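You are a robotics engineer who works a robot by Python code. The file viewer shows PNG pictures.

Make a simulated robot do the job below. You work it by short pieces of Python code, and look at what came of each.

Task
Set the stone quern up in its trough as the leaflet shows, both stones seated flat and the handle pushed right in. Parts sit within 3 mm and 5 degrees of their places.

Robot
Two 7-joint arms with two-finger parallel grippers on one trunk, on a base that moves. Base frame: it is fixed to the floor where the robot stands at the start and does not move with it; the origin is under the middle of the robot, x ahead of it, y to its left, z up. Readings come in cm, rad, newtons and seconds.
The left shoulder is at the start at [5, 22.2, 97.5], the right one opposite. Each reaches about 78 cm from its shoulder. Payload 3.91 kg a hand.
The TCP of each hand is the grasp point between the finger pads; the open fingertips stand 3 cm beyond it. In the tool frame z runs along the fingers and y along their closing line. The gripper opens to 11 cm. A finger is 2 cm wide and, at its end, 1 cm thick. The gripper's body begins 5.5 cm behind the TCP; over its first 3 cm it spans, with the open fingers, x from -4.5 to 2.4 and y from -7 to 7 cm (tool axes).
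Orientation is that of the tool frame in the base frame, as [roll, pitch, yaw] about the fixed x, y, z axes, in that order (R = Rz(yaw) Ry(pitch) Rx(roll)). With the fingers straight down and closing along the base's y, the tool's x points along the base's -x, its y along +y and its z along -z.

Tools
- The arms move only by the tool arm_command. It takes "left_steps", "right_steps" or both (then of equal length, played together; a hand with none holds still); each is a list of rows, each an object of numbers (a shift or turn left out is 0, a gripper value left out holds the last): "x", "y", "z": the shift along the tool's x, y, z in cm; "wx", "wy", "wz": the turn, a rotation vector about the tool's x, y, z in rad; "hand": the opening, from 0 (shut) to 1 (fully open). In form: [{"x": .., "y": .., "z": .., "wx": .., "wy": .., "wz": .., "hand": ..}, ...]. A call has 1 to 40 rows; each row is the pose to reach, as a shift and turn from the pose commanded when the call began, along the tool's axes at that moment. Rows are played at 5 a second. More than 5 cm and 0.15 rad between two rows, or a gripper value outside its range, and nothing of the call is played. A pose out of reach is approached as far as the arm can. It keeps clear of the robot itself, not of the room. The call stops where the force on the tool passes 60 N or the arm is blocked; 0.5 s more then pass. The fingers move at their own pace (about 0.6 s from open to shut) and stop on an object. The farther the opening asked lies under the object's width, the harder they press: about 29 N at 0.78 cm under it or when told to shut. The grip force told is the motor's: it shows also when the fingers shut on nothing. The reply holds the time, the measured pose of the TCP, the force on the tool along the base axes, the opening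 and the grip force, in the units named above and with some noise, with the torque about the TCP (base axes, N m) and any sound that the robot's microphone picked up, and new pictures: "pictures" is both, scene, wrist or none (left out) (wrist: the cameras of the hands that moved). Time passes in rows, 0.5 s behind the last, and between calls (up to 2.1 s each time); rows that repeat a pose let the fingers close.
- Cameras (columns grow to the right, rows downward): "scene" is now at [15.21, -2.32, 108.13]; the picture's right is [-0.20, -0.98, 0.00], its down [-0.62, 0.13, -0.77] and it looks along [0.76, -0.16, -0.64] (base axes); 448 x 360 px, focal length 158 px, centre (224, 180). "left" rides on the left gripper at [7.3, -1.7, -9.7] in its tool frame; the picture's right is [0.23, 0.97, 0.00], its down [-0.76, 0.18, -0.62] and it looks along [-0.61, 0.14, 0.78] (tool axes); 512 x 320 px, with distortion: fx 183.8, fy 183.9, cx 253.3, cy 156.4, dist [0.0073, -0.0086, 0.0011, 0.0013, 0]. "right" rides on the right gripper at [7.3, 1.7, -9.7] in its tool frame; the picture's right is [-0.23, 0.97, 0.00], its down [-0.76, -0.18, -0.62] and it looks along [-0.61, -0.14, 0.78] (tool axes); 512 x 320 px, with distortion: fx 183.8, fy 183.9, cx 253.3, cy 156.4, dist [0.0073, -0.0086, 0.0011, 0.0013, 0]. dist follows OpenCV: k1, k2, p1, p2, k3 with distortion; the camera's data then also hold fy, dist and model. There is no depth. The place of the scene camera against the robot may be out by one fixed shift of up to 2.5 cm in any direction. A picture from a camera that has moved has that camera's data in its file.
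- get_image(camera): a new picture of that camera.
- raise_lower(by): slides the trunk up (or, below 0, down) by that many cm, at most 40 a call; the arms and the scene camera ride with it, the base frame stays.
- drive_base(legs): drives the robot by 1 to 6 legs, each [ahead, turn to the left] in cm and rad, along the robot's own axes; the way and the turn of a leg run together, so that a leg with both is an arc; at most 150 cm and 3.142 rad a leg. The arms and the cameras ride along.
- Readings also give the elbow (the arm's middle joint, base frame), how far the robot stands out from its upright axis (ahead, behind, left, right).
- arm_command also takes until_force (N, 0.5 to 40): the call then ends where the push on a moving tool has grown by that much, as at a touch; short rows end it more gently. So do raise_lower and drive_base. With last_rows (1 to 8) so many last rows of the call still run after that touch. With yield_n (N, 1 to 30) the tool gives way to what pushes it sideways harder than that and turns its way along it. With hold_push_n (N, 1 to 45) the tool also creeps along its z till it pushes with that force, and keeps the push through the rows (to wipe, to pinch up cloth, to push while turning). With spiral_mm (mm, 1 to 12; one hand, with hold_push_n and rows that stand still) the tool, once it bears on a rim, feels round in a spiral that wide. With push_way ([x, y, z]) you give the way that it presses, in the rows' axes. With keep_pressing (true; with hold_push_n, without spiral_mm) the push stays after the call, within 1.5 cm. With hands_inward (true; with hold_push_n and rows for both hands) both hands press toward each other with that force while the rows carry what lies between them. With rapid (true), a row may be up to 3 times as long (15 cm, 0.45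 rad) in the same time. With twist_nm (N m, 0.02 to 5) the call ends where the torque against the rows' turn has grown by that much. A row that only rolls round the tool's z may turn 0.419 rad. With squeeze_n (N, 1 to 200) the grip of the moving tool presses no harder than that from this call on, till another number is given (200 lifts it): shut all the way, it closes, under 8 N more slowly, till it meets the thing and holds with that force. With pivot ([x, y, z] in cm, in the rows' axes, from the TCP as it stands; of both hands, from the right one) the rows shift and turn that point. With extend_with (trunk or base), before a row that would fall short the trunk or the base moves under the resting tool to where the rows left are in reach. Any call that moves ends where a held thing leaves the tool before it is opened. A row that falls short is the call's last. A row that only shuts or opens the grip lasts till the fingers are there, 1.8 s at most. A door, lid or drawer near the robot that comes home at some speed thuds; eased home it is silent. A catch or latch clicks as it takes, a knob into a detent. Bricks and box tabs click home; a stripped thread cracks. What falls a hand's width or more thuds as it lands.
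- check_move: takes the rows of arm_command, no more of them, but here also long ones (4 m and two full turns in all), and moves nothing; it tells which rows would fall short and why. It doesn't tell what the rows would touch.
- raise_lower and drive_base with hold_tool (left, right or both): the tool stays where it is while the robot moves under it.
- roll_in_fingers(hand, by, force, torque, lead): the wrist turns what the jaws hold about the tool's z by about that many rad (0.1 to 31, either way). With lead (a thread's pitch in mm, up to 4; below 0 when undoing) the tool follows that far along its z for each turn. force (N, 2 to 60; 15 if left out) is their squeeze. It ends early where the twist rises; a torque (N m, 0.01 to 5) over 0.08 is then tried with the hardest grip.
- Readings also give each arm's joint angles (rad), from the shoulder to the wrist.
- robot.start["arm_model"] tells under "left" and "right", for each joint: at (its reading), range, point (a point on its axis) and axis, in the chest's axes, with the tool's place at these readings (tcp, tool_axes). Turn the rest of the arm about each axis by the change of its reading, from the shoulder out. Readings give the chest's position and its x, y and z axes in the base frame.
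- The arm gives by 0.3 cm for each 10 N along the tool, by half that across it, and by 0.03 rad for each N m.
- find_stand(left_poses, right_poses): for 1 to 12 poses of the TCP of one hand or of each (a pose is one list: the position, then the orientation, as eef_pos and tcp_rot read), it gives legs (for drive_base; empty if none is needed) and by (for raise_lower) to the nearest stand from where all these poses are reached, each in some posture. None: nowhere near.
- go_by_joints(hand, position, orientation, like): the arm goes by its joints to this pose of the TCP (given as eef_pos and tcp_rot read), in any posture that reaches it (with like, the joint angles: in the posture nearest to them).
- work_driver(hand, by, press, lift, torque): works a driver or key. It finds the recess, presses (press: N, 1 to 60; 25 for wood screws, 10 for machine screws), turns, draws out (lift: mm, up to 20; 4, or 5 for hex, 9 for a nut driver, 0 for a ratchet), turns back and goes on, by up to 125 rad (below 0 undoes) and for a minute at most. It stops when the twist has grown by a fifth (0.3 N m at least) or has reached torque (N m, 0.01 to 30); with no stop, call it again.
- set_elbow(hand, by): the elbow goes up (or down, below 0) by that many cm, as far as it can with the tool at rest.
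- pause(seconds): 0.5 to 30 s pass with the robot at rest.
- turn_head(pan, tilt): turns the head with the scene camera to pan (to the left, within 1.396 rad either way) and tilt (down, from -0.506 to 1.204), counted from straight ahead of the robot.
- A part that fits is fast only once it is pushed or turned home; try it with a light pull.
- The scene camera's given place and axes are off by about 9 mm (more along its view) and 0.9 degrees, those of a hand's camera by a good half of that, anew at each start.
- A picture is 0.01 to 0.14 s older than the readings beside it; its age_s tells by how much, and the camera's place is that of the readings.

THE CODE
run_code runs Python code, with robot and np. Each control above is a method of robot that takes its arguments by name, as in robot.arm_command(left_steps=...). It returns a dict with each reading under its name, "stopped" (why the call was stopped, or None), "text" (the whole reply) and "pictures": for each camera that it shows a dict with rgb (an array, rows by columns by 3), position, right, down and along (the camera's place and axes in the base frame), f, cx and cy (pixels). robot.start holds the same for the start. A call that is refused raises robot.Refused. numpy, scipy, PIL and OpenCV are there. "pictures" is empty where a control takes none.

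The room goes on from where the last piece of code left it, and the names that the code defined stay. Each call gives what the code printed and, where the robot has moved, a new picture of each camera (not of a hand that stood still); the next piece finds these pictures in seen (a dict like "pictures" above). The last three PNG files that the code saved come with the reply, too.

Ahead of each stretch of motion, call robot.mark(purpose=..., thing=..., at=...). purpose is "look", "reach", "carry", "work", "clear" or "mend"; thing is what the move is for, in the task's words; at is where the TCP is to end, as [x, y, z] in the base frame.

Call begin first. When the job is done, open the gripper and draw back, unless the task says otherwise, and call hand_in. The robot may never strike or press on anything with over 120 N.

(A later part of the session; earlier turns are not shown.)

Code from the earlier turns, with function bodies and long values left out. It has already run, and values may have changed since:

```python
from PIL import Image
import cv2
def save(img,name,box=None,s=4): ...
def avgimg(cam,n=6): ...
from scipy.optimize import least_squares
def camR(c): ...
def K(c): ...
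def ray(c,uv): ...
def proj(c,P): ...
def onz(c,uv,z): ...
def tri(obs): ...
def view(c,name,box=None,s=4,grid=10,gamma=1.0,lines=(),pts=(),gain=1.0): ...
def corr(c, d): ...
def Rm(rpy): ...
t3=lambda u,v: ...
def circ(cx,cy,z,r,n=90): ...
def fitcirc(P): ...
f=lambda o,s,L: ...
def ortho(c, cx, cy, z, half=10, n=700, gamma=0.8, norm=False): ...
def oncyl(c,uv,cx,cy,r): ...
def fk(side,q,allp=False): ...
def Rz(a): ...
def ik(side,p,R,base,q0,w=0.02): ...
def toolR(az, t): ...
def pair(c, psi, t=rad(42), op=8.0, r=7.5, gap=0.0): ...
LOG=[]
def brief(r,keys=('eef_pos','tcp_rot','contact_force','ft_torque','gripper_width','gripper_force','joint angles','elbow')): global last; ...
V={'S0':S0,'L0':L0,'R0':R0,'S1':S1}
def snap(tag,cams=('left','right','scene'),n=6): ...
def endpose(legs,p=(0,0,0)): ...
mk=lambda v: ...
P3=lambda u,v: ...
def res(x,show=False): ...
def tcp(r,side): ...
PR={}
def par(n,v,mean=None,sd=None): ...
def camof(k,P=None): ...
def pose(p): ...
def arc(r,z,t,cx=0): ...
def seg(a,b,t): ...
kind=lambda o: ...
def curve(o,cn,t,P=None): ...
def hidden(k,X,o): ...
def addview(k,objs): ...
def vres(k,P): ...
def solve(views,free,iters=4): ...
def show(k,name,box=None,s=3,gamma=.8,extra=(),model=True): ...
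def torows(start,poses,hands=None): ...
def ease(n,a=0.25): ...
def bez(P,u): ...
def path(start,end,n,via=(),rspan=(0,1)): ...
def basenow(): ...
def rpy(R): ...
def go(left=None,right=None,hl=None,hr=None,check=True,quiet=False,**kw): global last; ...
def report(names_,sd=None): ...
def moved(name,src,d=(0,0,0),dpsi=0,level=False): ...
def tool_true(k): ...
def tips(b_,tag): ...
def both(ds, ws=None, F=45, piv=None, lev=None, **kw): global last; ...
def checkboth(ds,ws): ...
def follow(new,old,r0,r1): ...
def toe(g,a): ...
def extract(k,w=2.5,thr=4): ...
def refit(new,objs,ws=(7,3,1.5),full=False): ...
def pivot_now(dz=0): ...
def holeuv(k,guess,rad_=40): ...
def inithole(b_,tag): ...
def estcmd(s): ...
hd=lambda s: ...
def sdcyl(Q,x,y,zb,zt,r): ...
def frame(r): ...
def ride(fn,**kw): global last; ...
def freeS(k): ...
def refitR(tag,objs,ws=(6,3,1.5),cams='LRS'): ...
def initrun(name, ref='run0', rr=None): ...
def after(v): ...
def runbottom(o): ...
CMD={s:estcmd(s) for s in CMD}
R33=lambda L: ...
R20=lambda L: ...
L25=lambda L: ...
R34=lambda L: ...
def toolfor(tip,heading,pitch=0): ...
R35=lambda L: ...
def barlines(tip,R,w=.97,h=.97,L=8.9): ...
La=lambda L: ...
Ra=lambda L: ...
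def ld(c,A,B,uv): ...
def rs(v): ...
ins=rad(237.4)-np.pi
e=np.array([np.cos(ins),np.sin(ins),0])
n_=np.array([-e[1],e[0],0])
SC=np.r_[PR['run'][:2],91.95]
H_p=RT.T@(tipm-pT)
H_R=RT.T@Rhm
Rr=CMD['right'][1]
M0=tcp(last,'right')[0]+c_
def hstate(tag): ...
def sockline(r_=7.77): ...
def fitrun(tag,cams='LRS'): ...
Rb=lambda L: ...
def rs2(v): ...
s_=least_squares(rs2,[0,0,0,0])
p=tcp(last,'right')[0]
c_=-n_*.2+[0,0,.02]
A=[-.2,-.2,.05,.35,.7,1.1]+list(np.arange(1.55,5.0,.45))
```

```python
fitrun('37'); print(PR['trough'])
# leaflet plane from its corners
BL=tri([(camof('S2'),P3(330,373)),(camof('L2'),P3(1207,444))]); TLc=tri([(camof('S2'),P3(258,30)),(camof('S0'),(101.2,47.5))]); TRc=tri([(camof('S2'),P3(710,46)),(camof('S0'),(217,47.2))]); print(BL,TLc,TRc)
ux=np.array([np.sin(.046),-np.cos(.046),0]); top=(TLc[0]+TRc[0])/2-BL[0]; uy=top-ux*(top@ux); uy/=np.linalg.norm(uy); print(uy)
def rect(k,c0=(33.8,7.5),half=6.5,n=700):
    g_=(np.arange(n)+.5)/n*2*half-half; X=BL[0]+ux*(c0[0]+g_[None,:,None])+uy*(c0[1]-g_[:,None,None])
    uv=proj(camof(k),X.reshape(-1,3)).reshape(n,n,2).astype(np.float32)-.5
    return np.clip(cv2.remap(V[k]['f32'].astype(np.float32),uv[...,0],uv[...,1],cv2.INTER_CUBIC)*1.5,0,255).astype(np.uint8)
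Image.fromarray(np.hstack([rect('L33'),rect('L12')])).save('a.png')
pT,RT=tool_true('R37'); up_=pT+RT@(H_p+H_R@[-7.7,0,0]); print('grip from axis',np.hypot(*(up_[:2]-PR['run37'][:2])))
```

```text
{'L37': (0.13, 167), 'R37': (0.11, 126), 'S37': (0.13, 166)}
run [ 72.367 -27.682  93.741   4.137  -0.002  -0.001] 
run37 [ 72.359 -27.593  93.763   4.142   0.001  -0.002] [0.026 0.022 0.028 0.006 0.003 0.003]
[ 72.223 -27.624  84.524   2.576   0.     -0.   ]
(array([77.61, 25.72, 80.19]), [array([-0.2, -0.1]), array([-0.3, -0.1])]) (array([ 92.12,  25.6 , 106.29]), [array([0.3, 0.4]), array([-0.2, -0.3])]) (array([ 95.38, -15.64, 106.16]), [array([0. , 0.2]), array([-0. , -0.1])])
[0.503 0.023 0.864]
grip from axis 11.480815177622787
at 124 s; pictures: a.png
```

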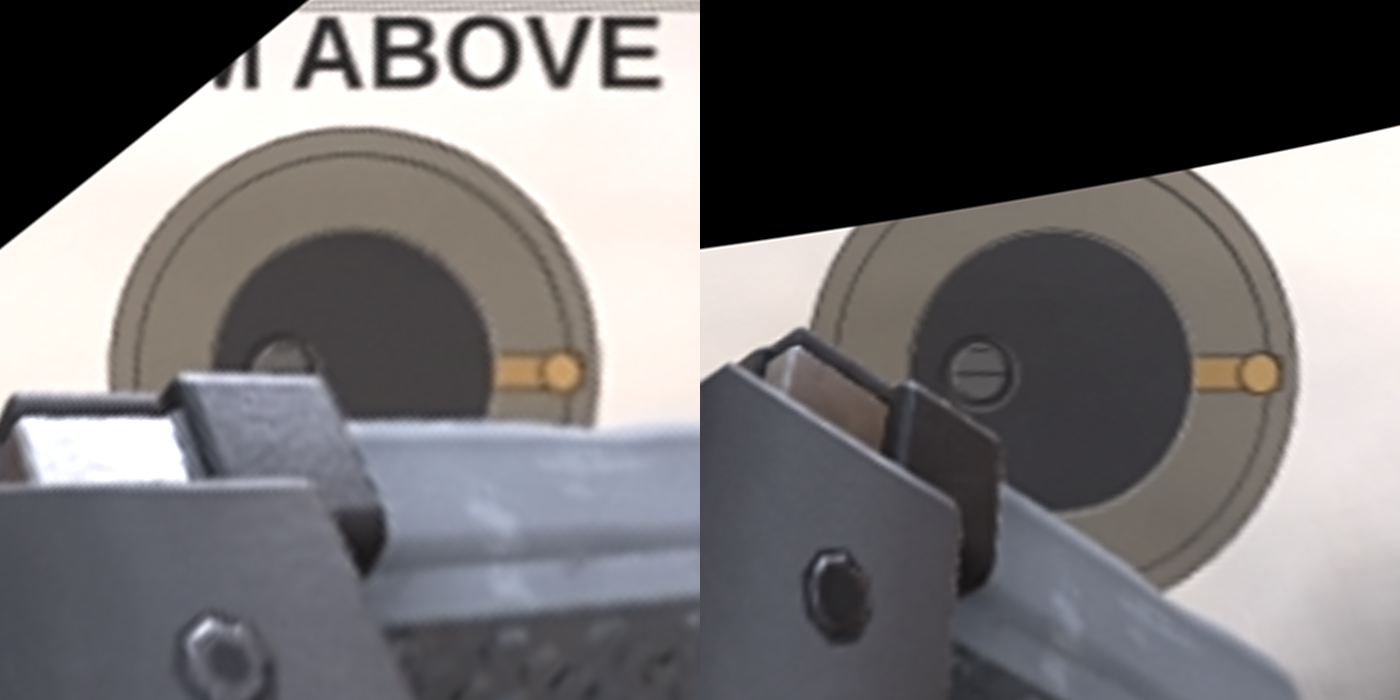

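```python
import inspect
print(e,n_,SC)
print(CMD['right'][0], tcp(last,'right')[0])
print(last['text'])
```

```text
[0.539 0.842 0.   ] [-0.842  0.539  0.   ] [ 72.367 -27.682  91.95 ]
[ 65.17 -37.54  96.38] [ 65.17 -37.54  96.38]
t: 124.3
left_eef_pos: [57.44, -13.98, 98.1]
left_tcp_rot: [3.137, -1.086, -1.123]
left_contact_force: [0.3, 0.8, -0.6]
left_ft_torque: [0.04, -0.04, -0.01]
left_gripper_width: 10.99
left_gripper_force: 0.1
left_joint angles: [1.529, 1.187, -1.923, 2.128, -1.131, 0.216, -0.724]
left_elbow: [33.7, 22.93, 116.46]
right_eef_pos: [65.17, -37.54, 96.38]
right_tcp_rot: [3.139, -0.776, 0.208]
right_contact_force: [-2.4, -3.0, 0.7]
right_ft_torque: [0.03, -0.12, -0.03]
right_gripper_width: 2.14
right_gripper_force: 29.2
right_joint angles: [1.101, 0.73, -1.314, 2.063, -2.595, 1.304, 1.124]
right_elbow: [41.97, -67.32, 107.51]
right joints allow a turn about the tool's z of: [2.443, -5.061]
trunk travel left (down, up): [-41.9, 6.3]
robot x, y, heading: [15.76, -26.3, 0.003]
stands out: [52.6, 29.3, 55.8, 47.1]
chest position: [15.71, -26.47, 117.73]
chest axes: [[1.0, 0.0003, 0.0004], [-0.0003, 1.0, 0.0004], [-0.0004, -0.0004, 1.0]]
head pan, tilt: [0.202, 0.949]
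stops so far: 1, the hardest at 105 N
stopped in row 14 (right hand): the force on the tool changed by as much as was asked; the commanded pose now lies on the row's line, as far along as the tool got
at 124 s; pictures: none, as the robot has not moved
```

```python
p0=tcp(last,'right')[0].copy()
CMD['right']=(p0,Rr)
robot.mark(purpose='work',thing='handle',at=[float(x) for x in p0+0.4*e])
rows=[(p0+e*d,Rr) for d in np.arange(1,11)*0.1]
r=go(right=rows,until_force=17)
p1=tcp(r,'right')[0]
print('advance',(p1-p0)@e,(p1-p0)@n_,(p1-p0)[2])
CMD['right']=(p1,Rr)
hstate('38')
```

```text
t: 126.9
left_eef_pos: [57.43, -13.98, 98.1]
left_tcp_rot: [3.137, -1.086, -1.123]
left_contact_force: [-0.7, 0.6, 0.4]
left_ft_torque: [-0.02, -0.01, -0.01]
left_gripper_width: 10.99
left_gripper_force: 0.1
left_joint angles: [1.529, 1.187, -1.923, 2.128, -1.131, 0.216, -0.724]
left_elbow: [33.7, 22.93, 116.46]
right_eef_pos: [65.31, -37.43, 96.3]
right_tcp_rot: [3.138, -0.775, 0.202]
right_contact_force: [-3.9, -5.1, 1.6]
right_ft_torque: [0.02, -0.11, -0.15]
right_gripper_width: 2.14
right_gripper_force: 29.3
right_joint angles: [1.1, 0.723, -1.311, 2.059, -2.599, 1.316, 1.127]
right_elbow: [42.04, -67.12, 107.54]
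right joints allow a turn about the tool's z of: [2.443, -5.061]
trunk travel left (down, up): [-41.9, 6.3]
robot x, y, heading: [15.76, -26.3, 0.003]
stands out: [52.6, 29.3, 55.8, 47.0]
chest position: [15.7, -26.48, 117.73]
chest axes: [[1.0, 0.0005, 0.0005], [-0.0005, 1.0, 0.0005], [-0.0005, -0.0005, 1.0]]
head pan, tilt: [0.202, 0.949]
stops so far: 1, the hardest at 105 N
stopped in row 10 (right hand): the force on the tool changed by as much as was asked; the commanded pose now lies on the row's line, as far along as the tool got
right off aim [-0.399 -0.732 -0.08 ] [-0.008  0.005 -0.01 ]
STOPPED stopped in row 10 (right hand): the force on the tool changed by as much as was asked; the commanded pose now lies on the row's line, as far along as the tool got
advance 0.1680976735717469 -0.05867854923024648 -0.0799999999999983
{'L38': (0.24, 168), 'R38': (0.24, 123), 'S38': (0.12, 165)}
along,left,up -3.619901176068894 -0.14689430872875614 0.16561120964857423 F [np.float64(-6.397713286263218), np.float64(0.537833344792873), np.float64(1.6)]
at 127 s; pictures: scene, a.png, b.png, c.png
```

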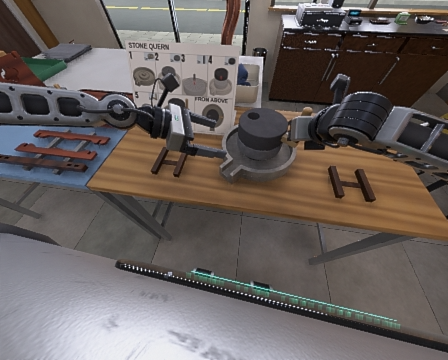

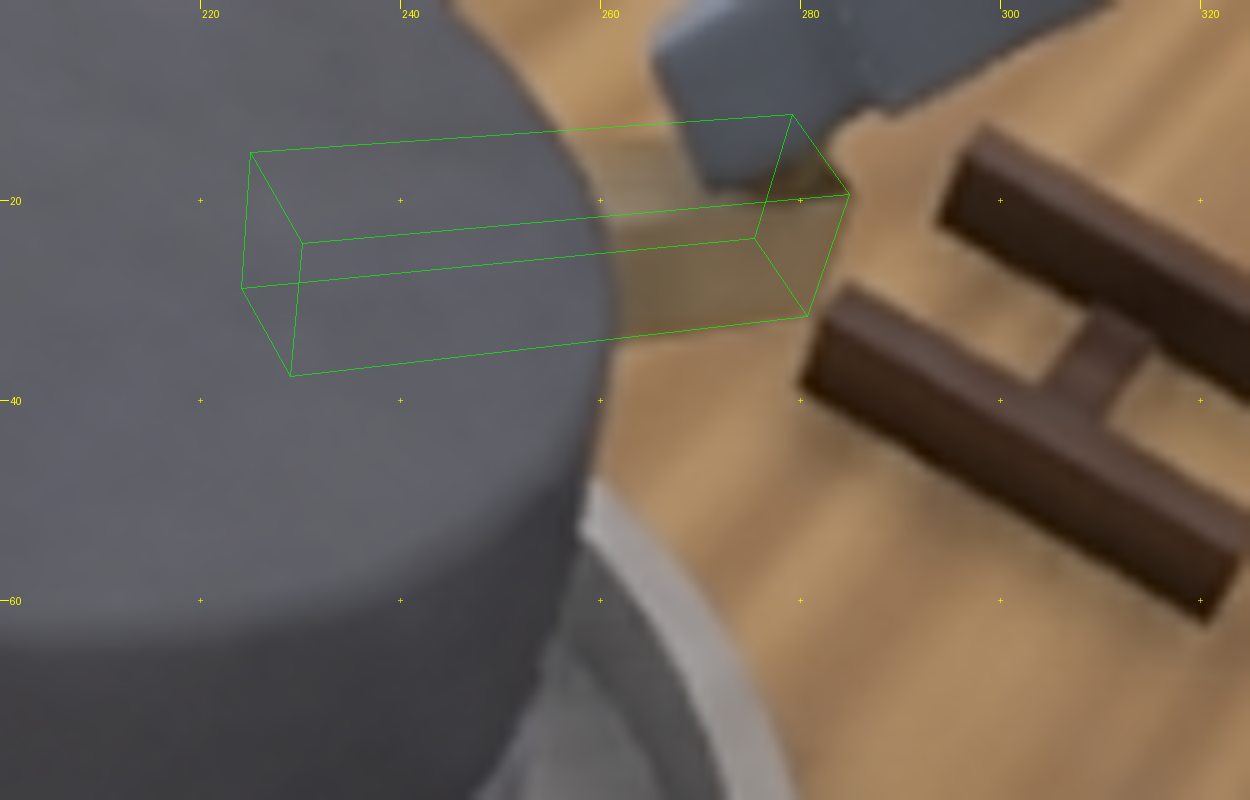

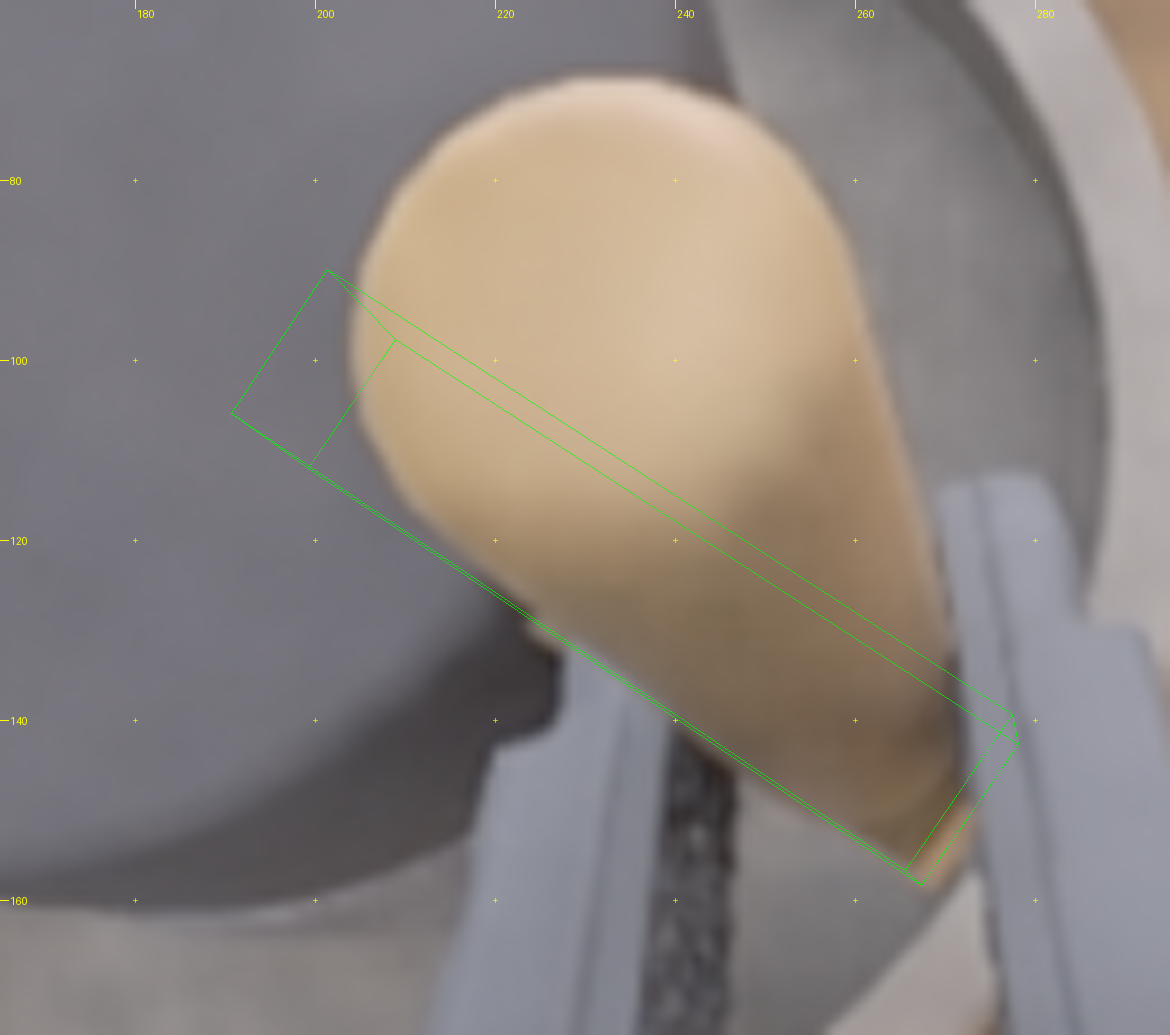

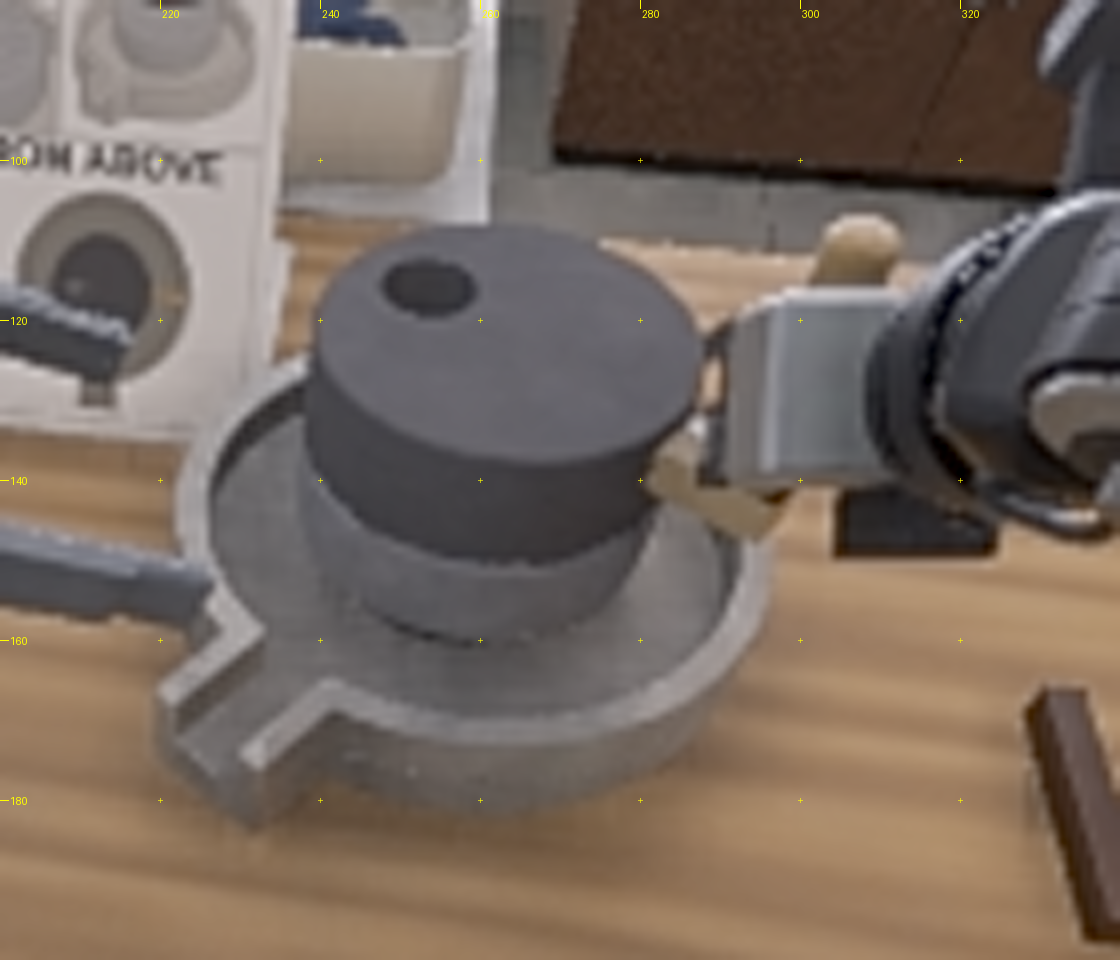

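```python
print([k for k in PR]); print([k for k in V][-12:])
fitrun('38')
```

```text
['cam_scene', 'pp_scene', 'cam_left', 'pp_left', 'cam_right', 'pp_right', 'drift', 'trough', 'trough_s', 'bed0', 'bed_s', 'run0', 'run_s', 'table', 'table_s', 'v_S0', 'v_L0', 'v_R0', 'v_S1', 'v_L1', 'v_R1', 'v_L2', 'v_R2', 'v_S2', 'pA', 'pB', 'pC', 'pD', 'pE', 'v_L3', 'v_L4', 'v_R4', 'v_S4', 'v_L5', 'v_R5', 'v_S5', 'bed7', 'v_L7', 'v_R7', 'v_S7', 'bed6', 'v_L6', 'v_R6', 'v_S6', 'v_L8', 'v_R8', 'v_S8', 'bed9', 'v_L9', 'v_R9', 'v_S9', 'bed10', 'v_L10', 'v_R10', 'v_S10', 'bed11', 'v_L11', 'v_R11', 'v_S11', 'bed12', 'v_L12', 'v_R12', 'v_S12', 'v_L13', 'v_R13', 'bed14', 'v_L14', 'v_R14', 'v_S14', 'bed15', 'v_L15', 'v_R15', 'v_S15', 'bed16', 'v_L16', 'v_R16', 'v_S16', 'bed17', 'v_L17', 'v_R17', 'v_S17', 'bed18', 'v_L18', 'v_R18', 'v_S18', 'bed19', 'v_L19', 'v_R19', 'v_S19', 'bed', 'v_L20', 'v_R20', 'v_S20', 'v_R21', 'v_L22', 'v_R22', 'v_S22', 'v_L23', 'v_R23', 'v_S23', 'v_L24', 'v_R24', 'v_S24', 'v_L25', 'v_R25', 'v_S25', 'v_L26', 'v_R26', 'v_S26', 'run27', 'v_L27', 'v_R27', 'v_S27', 'run28', 'v_L28', 'v_R28', 'v_S28', 'run29', 'v_L29', 'v_R29', 'v_S29', 'run30', 'v_L30', 'v_R30', 'v_S30', 'run31', 'v_L31', 'v_R31', 'v_S31', 'run32', 'v_L32', 'v_R32', 'v_S32', 'run', 'v_L33', 'v_R33', 'v_S33', 'v_R34', 'v_S34', 'v_L35', 'v_R35', 'v_S35', 'v_L36', 'v_R36', 'v_S36', 'run36', 'v_L37', 'v_R37', 'v_S37', 'run37', 'v_L38', 'v_R38', 'v_S38']
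['L35', 'R35', 'S35', 'L36', 'R36', 'S36', 'L37', 'R37', 'S37', 'L38', 'R38', 'S38']
{'L38': (0.13, 168), 'R38': (0.12, 127), 'S38': (0.13, 165)}
run [ 72.367 -27.682  93.741   4.137  -0.002  -0.001] 
run38 [ 72.365 -27.536  93.73    4.141  -0.     -0.002] [0.026 0.021 0.028 0.006 0.003 0.003]
at 127 s; pictures: none, as the robot has not moved
```

```python
p0=tcp(last,'right')[0].copy(); pHome=p0.copy()
CMD['right']=(p0,Rr)
robot.mark(purpose='work',thing='handle',at=[float(x) for x in p0-0.3*e])
rows=[(p0-e*d,Rr) for d in (0.12,0.25,0.38,0.5)]
r=go(right=rows,until_force=11)
p1=tcp(r,'right')[0]
print('advance',(p1-p0)@e,(p1-p0)@n_,(p1-p0)[2])
if r['stopped']: CMD['right']=(p1,Rr)
hstate('39'); fitrun('39')
```

```text
t: 127.9
left_eef_pos: [57.48, -13.96, 98.07]
left_tcp_rot: [3.134, -1.084, -1.121]
left_contact_force: [-0.8, -0.2, -0.6]
left_ft_torque: [-0.01, 0.04, -0.02]
left_gripper_width: 10.99
left_gripper_force: 0.1
left_joint angles: [1.529, 1.187, -1.925, 2.128, -1.131, 0.216, -0.724]
left_elbow: [33.7, 22.93, 116.46]
right_eef_pos: [65.21, -37.67, 96.19]
right_tcp_rot: [-3.137, -0.782, 0.202]
right_contact_force: [1.5, -0.1, -0.4]
right_ft_torque: [0.01, -0.05, -0.13]
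right_gripper_width: 2.14
right_gripper_force: 29.1
right_joint angles: [1.091, 0.737, -1.307, 2.072, -2.604, 1.299, 1.127]
right_elbow: [41.61, -67.14, 107.52]
right joints allow a turn about the tool's z of: [2.443, -5.061]
trunk travel left (down, up): [-41.9, 6.3]
robot x, y, heading: [15.76, -26.3, 0.003]
stands out: [52.5, 29.3, 55.8, 47.3]
chest position: [15.75, -26.45, 117.73]
chest axes: [[1.0, 0.0003, -0.0001], [-0.0003, 1.0, 0.0001], [0.0001, -0.0001, 1.0]]
head pan, tilt: [0.202, 0.949]
stops so far: 1, the hardest at 105 N
right off aim [ 0.169  0.181 -0.11 ] [-0.001 -0.001 -0.005]
advance -0.256065653782408 -0.04505974870092631 -0.10999999999999943
{'L39': (0.26, 166), 'R39': (0.26, 124), 'S39': (0.13, 165)}
along,left,up -3.7261490984211934 -0.033575596904918965 0.1175086579444411 F [np.float64(0.72391093780958), np.float64(-1.3175556740114076), np.float64(-0.4)]
{'L39': (0.13, 167), 'R39': (0.12, 127), 'S39': (0.12, 164)}
run [ 72.367 -27.682  93.741   4.137  -0.002  -0.001] 
run39 [ 72.355 -27.549  93.738   4.141   0.001  -0.001] [0.026 0.022 0.028 0.006 0.003 0.003]
at 128 s; pictures: scene, a.png, b.png, c.png
```

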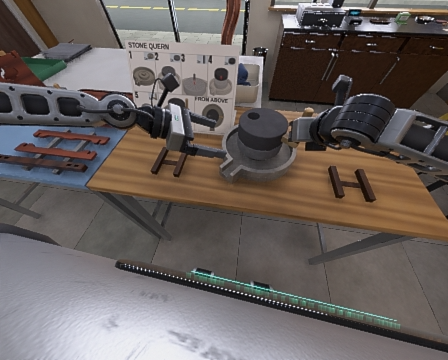

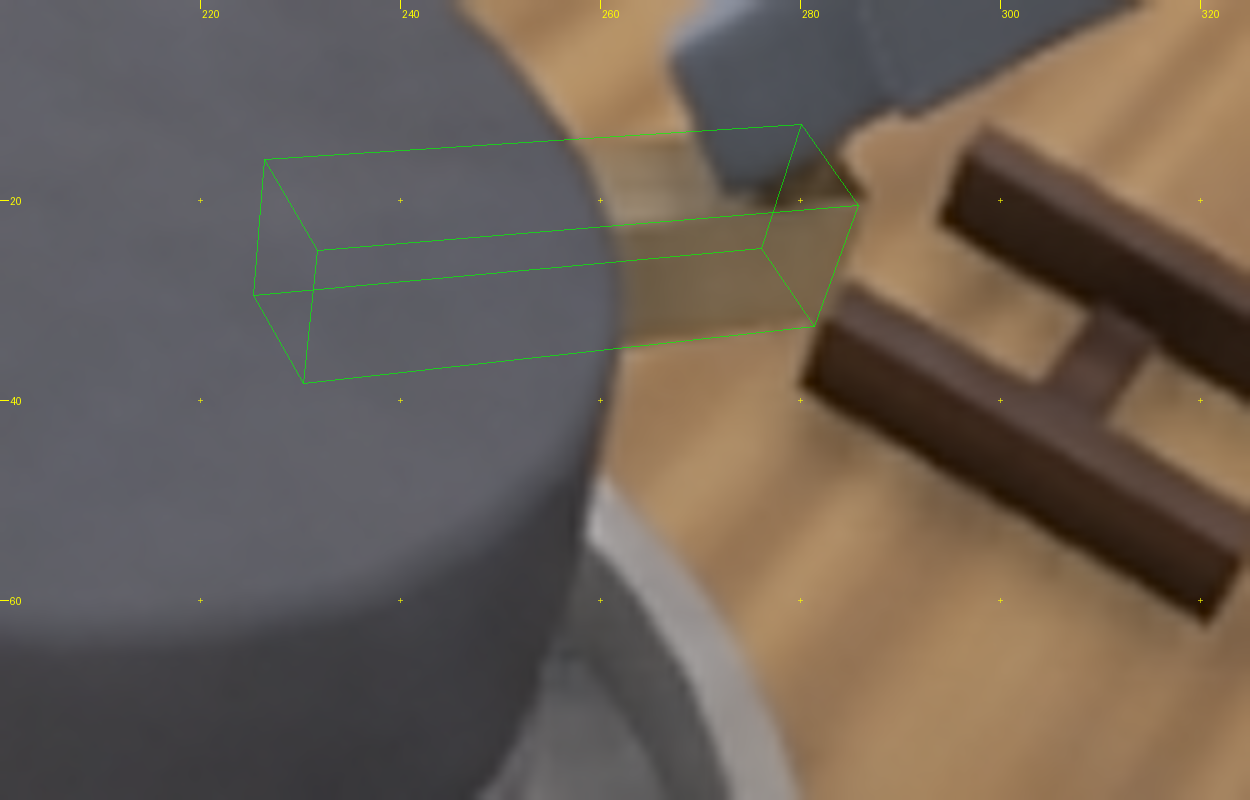

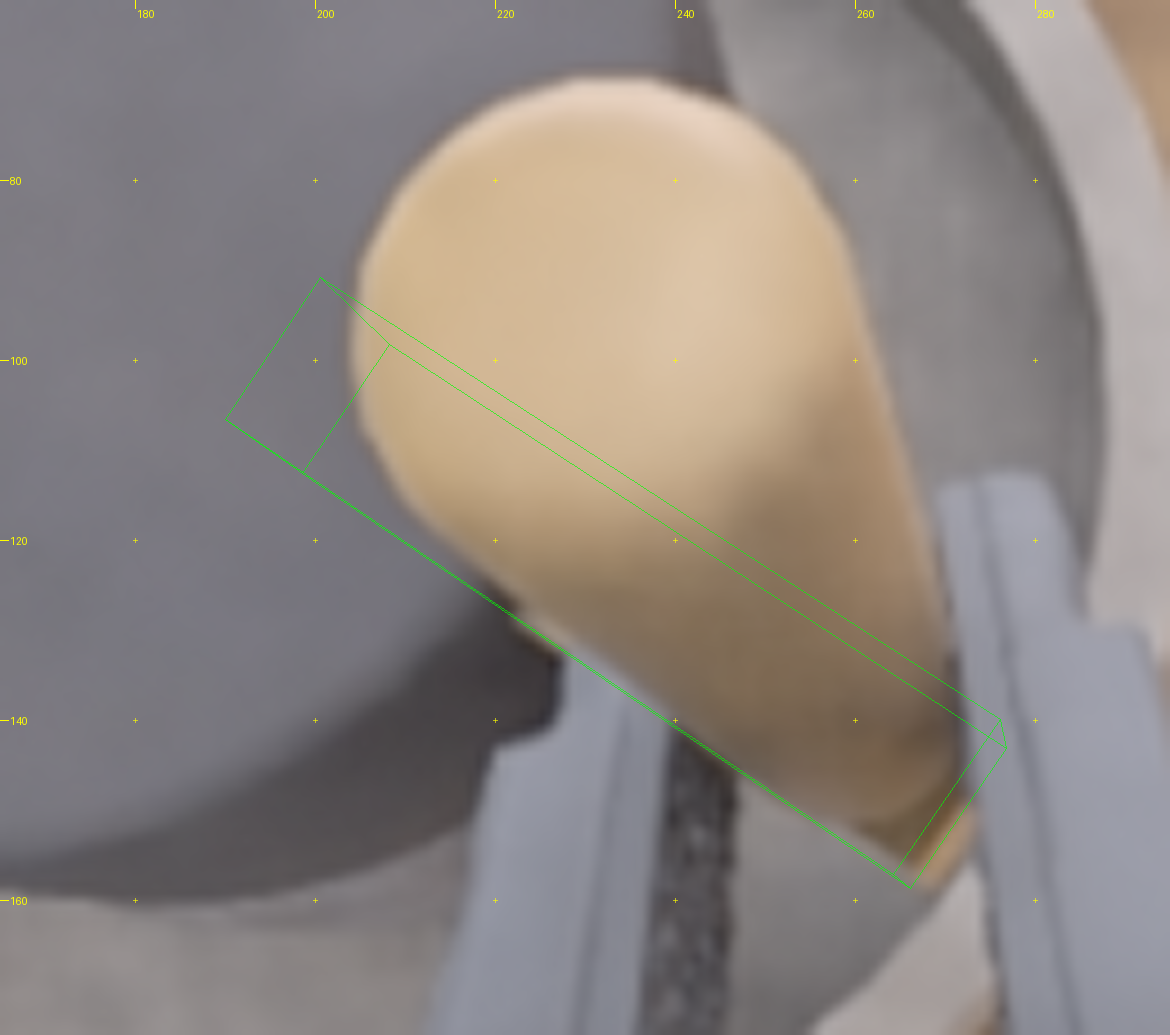

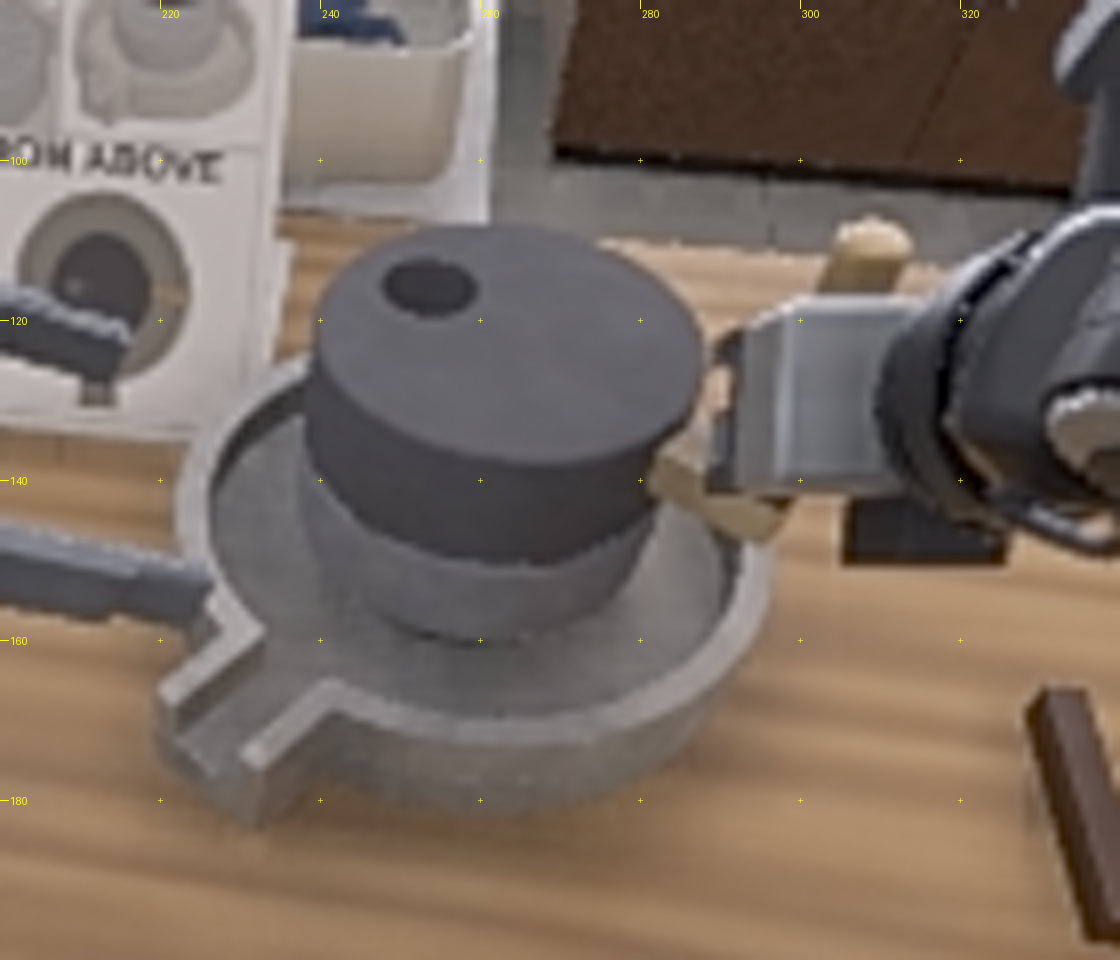

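```python
C=BL[0]+ux*33.8+uy*7.5
sc_=[]
for k in V:
    try:
        c=camof(k); q=(C-c['position'])@camR(c)
        if q[2]<=0: continue
        uv=proj(c,[C,C+ux,C+uy]); H_,W2=V[k]['rgb'].shape[:2]
        if 15<uv[0,0]<W2-15 and 15<uv[0,1]<H_-15 and abs(q[0]/q[2])<1.5 and abs(q[1]/q[2])<1.2:
            sc_.append((round(np.linalg.norm(uv[1]-uv[0]),1),round(np.linalg.norm(uv[2]-uv[0]),1),k))
    except Exception as ex: pass
sc_.sort(reverse=True); print(sc_[:20])
from PIL import Image,ImageDraw
ims=[]
for s in sc_[:12]:
    im=Image.fromarray(rect(s[2],n=400)); ImageDraw.Draw(im).text((5,5),s[2],fill=(255,0,0)); ims.append(np.array(im))
Image.fromarray(np.vstack([np.hstack(ims[i:i+4]) for i in (0,4,8)])).save('a.png')
```

```text
[(np.float64(15.8), np.float64(24.3), 'L14'), (np.float64(15.5), np.float64(21.6), 'L16'), (np.float64(14.9), np.float64(22.4), 'L15'), (np.float64(13.1), np.float64(16.9), 'L31'), (np.float64(12.7), np.float64(17.4), 'L23'), (np.float64(12.7), np.float64(17.4), 'L22'), (np.float64(12.7), np.float64(17.4), 'L20'), (np.float64(12.6), np.float64(17.7), 'L12'), (np.float64(11.1), np.float64(13.4), 'L30'), (np.float64(10.8), np.float64(12.9), 'L29'), (np.float64(10.7), np.float64(10.1), 'L24'), (np.float64(10.1), np.float64(10.6), 'L33'), (np.float64(9.9), np.float64(12.0), 'L39'), (np.float64(9.9), np.float64(12.0), 'L38'), (np.float64(9.9), np.float64(12.0), 'L37'), (np.float64(9.9), np.float64(12.0), 'L36'), (np.float64(9.9), np.float64(12.0), 'L35'), (np.float64(5.3), np.float64(8.7), 'R38'), (np.float64(5.3), np.float64(8.7), 'R37'), (np.float64(5.2), np.float64(8.6), 'R39')]
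at 128 s; pictures: a.png
```

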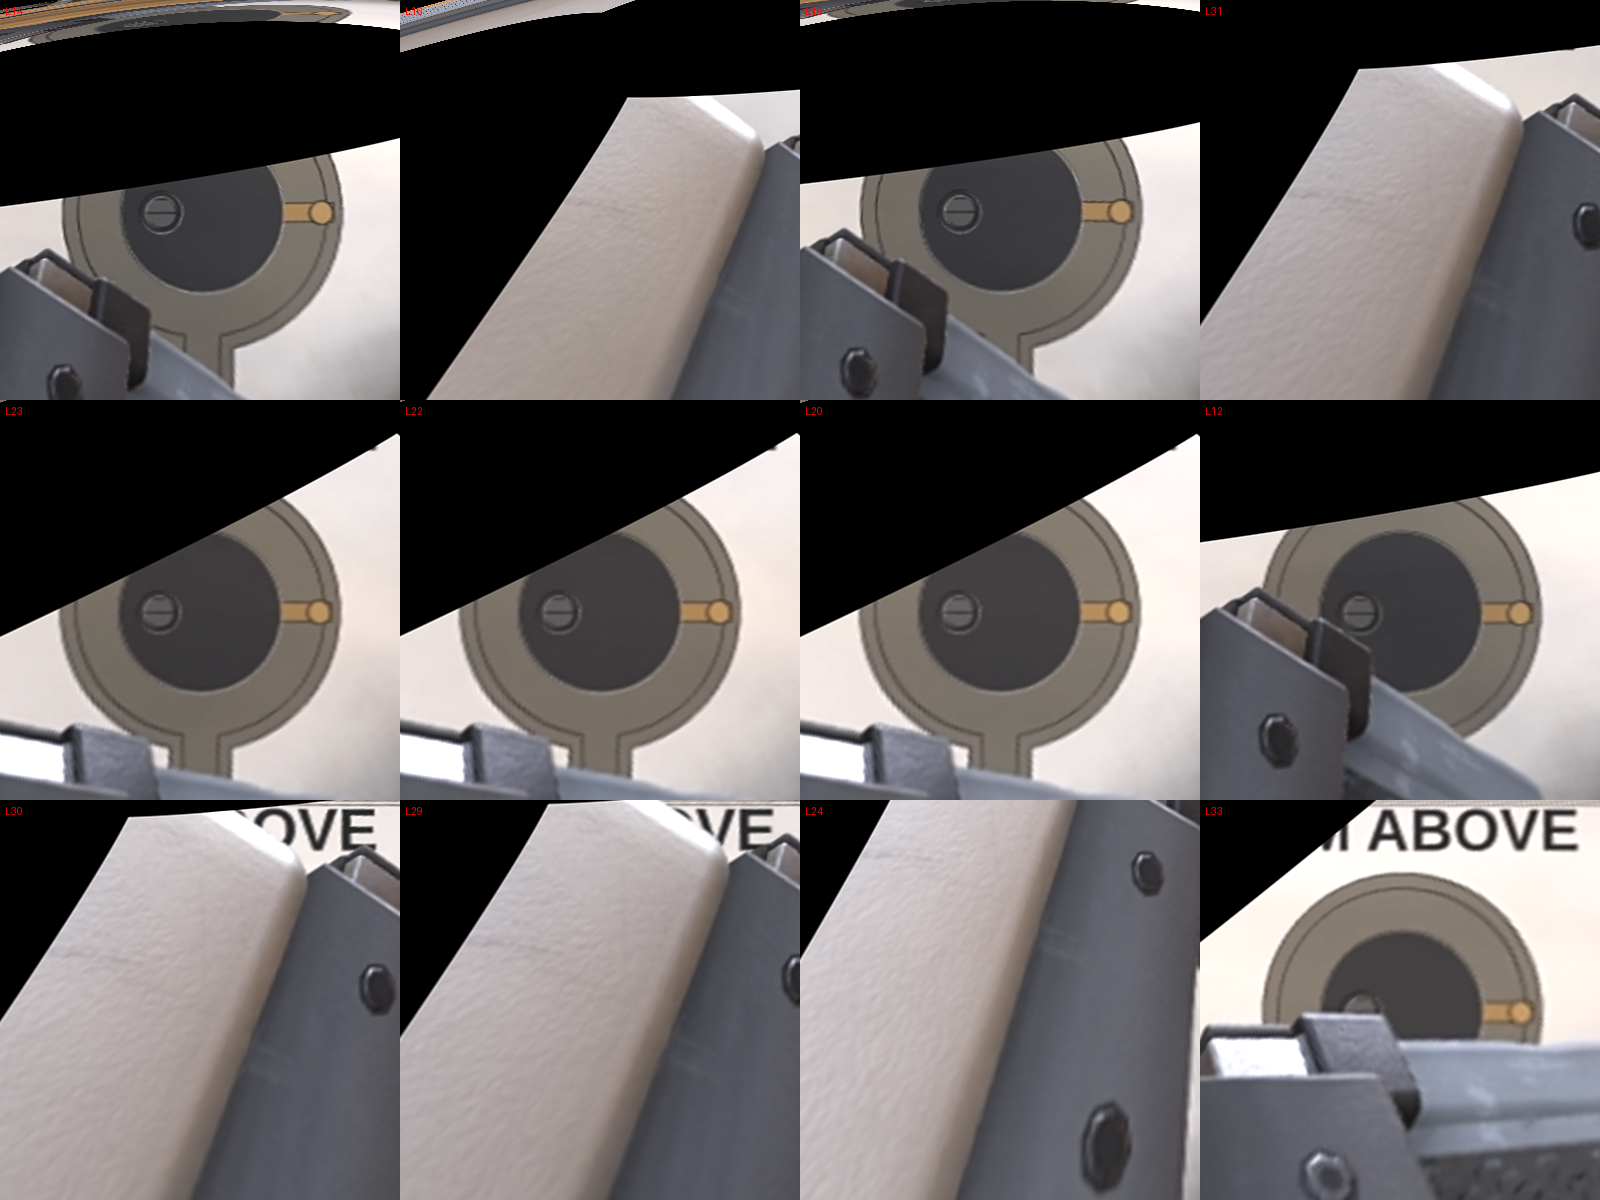

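```python
for tag in ('36','37','38','39'):
    pT,RT=tool_true('R'+tag); t_=pT+RT@H_p; c=PR['run'+tag][:3].copy(); c[2]=91.95
    Rh_=RT@H_R
    rd=V['R'+tag]['reading']; pm,Rm_=tcp(rd,'right'); tm=pm+Rm_@H_p
    print(tag,'vision tip',np.round([(t_-c)@e,(t_-c)@n_,(t_-c)[2]],3),'axis',np.round(Rh_[:,0],3),'| reading tip',np.round([(tm-c)@e,(tm-c)@n_,(tm-c)[2]],3),'F',rd['right_contact_force'],rd['right_ft_torque'])
def crop(k,box,s):
    return cv2.resize(np.clip(255*(V[k]['f32'][box[1]:box[3],box[0]:box[2]]/255)**.8,0,255).astype(np.uint8),None,fx=s,fy=s,interpolation=cv2.INTER_CUBIC)
Image.fromarray(np.vstack([crop('L'+t,(250,5,310,42),12) for t in ('37','38','39')])).save('a.png')
Image.fromarray(np.vstack([crop('S'+t,(270,100,320,155),8) for t in ('37','38','39')])).save('b.png')
print([ (r_['t'], r_.get('sound')) for r_ in LOG[-6:]], [k for k in last])
```

```text
36 vision tip [-7.5    0.253  0.09 ] axis [0.543 0.84  0.   ] | reading tip [-7.511  0.123  0.151] F [-1.9, -2.8, 1.6] [0.03, -0.03, -0.02]
37 vision tip [-3.78   0.095  0.198] axis [0.54  0.842 0.004] | reading tip [-3.8   -0.034  0.297] F [-2.4, -3.0, 0.7] [0.03, -0.12, -0.03]
38 vision tip [-3.725 -0.168  0.241] axis [0.546 0.838 0.003] | reading tip [-3.694 -0.175  0.207] F [-3.9, -5.1, 1.6] [0.02, -0.11, -0.15]
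39 vision tip [-3.806 -0.052  0.181] axis [0.541 0.841 0.013] | reading tip [-3.891 -0.177  0.174] F [1.5, -0.1, -0.4] [0.01, -0.05, -0.13]
[(116.5, None), (118.6, None), (120.8, None), (124.3, None), (126.9, None), (127.9, None)] ['stopped', 'text', 't', 'left_eef_pos', 'left_tcp_rot', 'left_contact_force', 'left_ft_torque', 'left_gripper_width', 'left_gripper_force', 'left_joint angles', 'left_elbow', 'right_eef_pos', 'right_tcp_rot', 'right_contact_force', 'right_ft_torque', 'right_gripper_width', 'right_gripper_force', 'right_joint angles', 'right_elbow', "right joints allow a turn about the tool's z of", 'trunk travel left (down, up)', 'robot x, y, heading', 'stands out', 'chest position', 'chest axes', 'head pan, tilt', 'stops so far', 'pictures']
at 128 s; pictures: a.png, b.png
```

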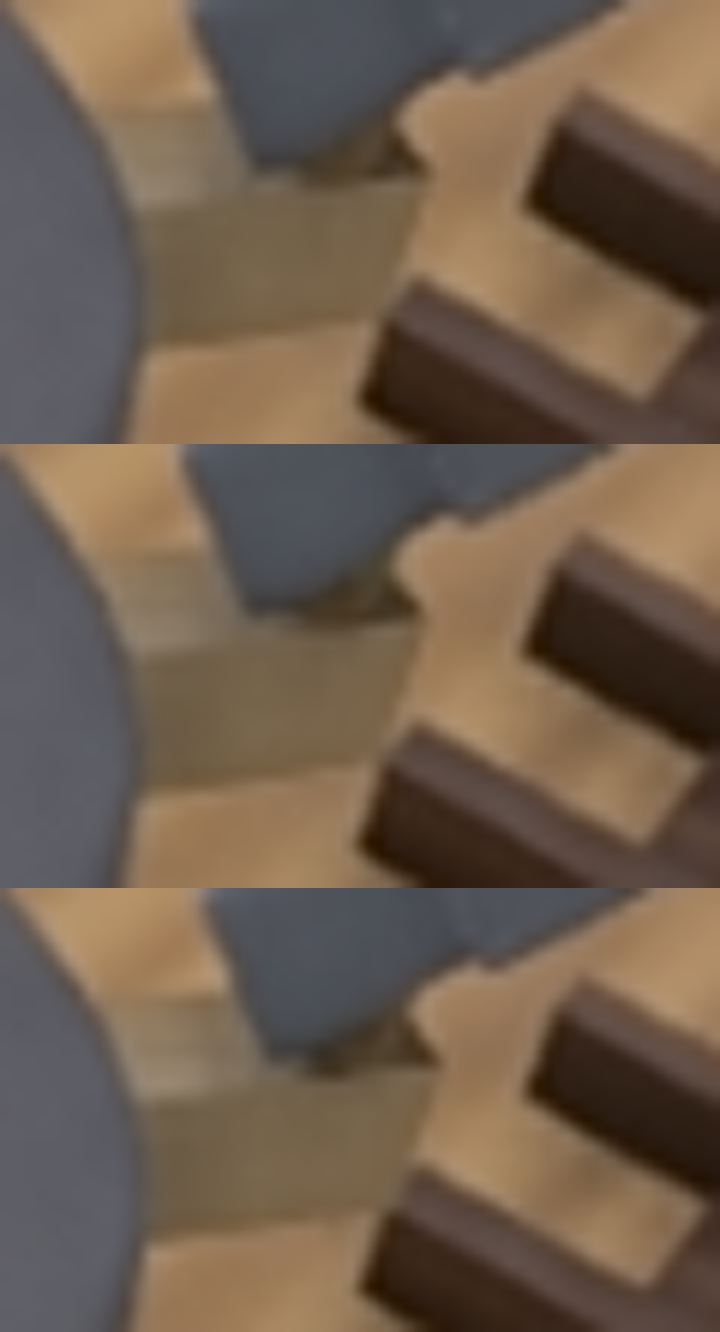

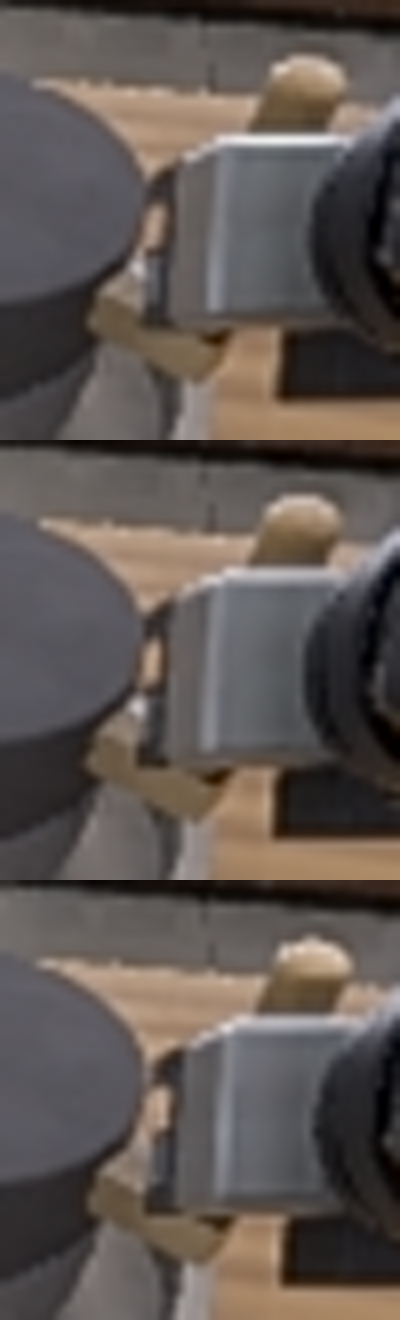

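```python
p0=CMD['right'][0].copy()
robot.mark(purpose='work',thing='handle',at=[float(x) for x in pHome])
rows=[(p0+e*d+np.array([0,0,.05]),Rr) for d in np.arange(1,11)*0.15]
r=go(right=rows,until_force=16)
p1=tcp(r,'right')[0]
print('vs home',(p1-pHome)@e,(p1-pHome)@n_,(p1-pHome)[2])
if r['stopped']: CMD['right']=(p1,Rr)
hstate('40'); fitrun('40')
Image.fromarray(np.vstack([crop('L'+t,(250,5,310,42),12) for t in ('38','39','40')])).save('a.png')
for tag in ('38','40'):
    pT,RT=tool_true('R'+tag); t_=pT+RT@H_p; c=PR['run'+tag][:3].copy(); c[2]=91.95
    print(tag,'vision tip',np.round([(t_-c)@e,(t_-c)@n_,(t_-c)[2]],3))
```

```text
t: 130.0
left_eef_pos: [57.43, -13.99, 98.1]
left_tcp_rot: [3.135, -1.086, -1.123]
left_contact_force: [0.2, -1.3, 0.3]
left_ft_torque: [0.03, -0.03, -0.01]
left_gripper_width: 10.99
left_gripper_force: 0.0
left_joint angles: [1.529, 1.187, -1.925, 2.128, -1.131, 0.215, -0.724]
left_elbow: [33.7, 22.93, 116.46]
right_eef_pos: [65.24, -37.39, 96.3]
right_tcp_rot: [3.137, -0.777, 0.205]
right_contact_force: [-2.8, -4.9, 1.4]
right_ft_torque: [0.06, -0.08, -0.05]
right_gripper_width: 2.14
right_gripper_force: 29.2
right_joint angles: [1.096, 0.723, -1.307, 2.061, -2.602, 1.316, 1.126]
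right_elbow: [42.22, -66.83, 107.3]
right joints allow a turn about the tool's z of: [2.443, -5.061]
trunk travel left (down, up): [-41.9, 6.3]
robot x, y, heading: [15.76, -26.3, 0.003]
stands out: [52.6, 29.3, 55.7, 47.0]
chest position: [15.69, -26.49, 117.74]
chest axes: [[1.0, 0.0003, 0.0005], [-0.0003, 1.0, 0.0005], [-0.0005, -0.0005, 1.0]]
head pan, tilt: [0.202, 0.949]
stops so far: 1, the hardest at 105 N
stopped in row 8 (right hand): the force on the tool changed by as much as was asked; the commanded pose now lies on the row's line, as far along as the tool got
right off aim [-0.609 -0.802 -0.05 ] [-0.009  0.003 -0.008]
STOPPED stopped in row 8 (right hand): the force on the tool changed by as much as was asked; the commanded pose now lies on the row's line, as far along as the tool got
vs home -0.00401585907019922 0.08052249919078061 0.0
{'L40': (0.25, 168), 'R40': (0.26, 127), 'S40': (0.13, 164)}
along,left,up -3.5270939007088105 -0.029263953046955705 0.11560804334651209 F [np.float64(-5.63657494335424), np.float64(-0.281110134913617), np.float64(1.4)]
{'L40': (0.13, 169), 'R40': (0.12, 126), 'S40': (0.13, 165)}
run [ 72.367 -27.682  93.741   4.137  -0.002  -0.001] 
run40 [ 72.339 -27.538  93.749   4.141   0.001  -0.002] [0.025 0.021 0.028 0.006 0.003 0.003]
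38 vision tip [-3.725 -0.168  0.241]
40 vision tip [-3.603 -0.053  0.191]
at 130 s; pictures: scene, b.png, c.png, a.png
```

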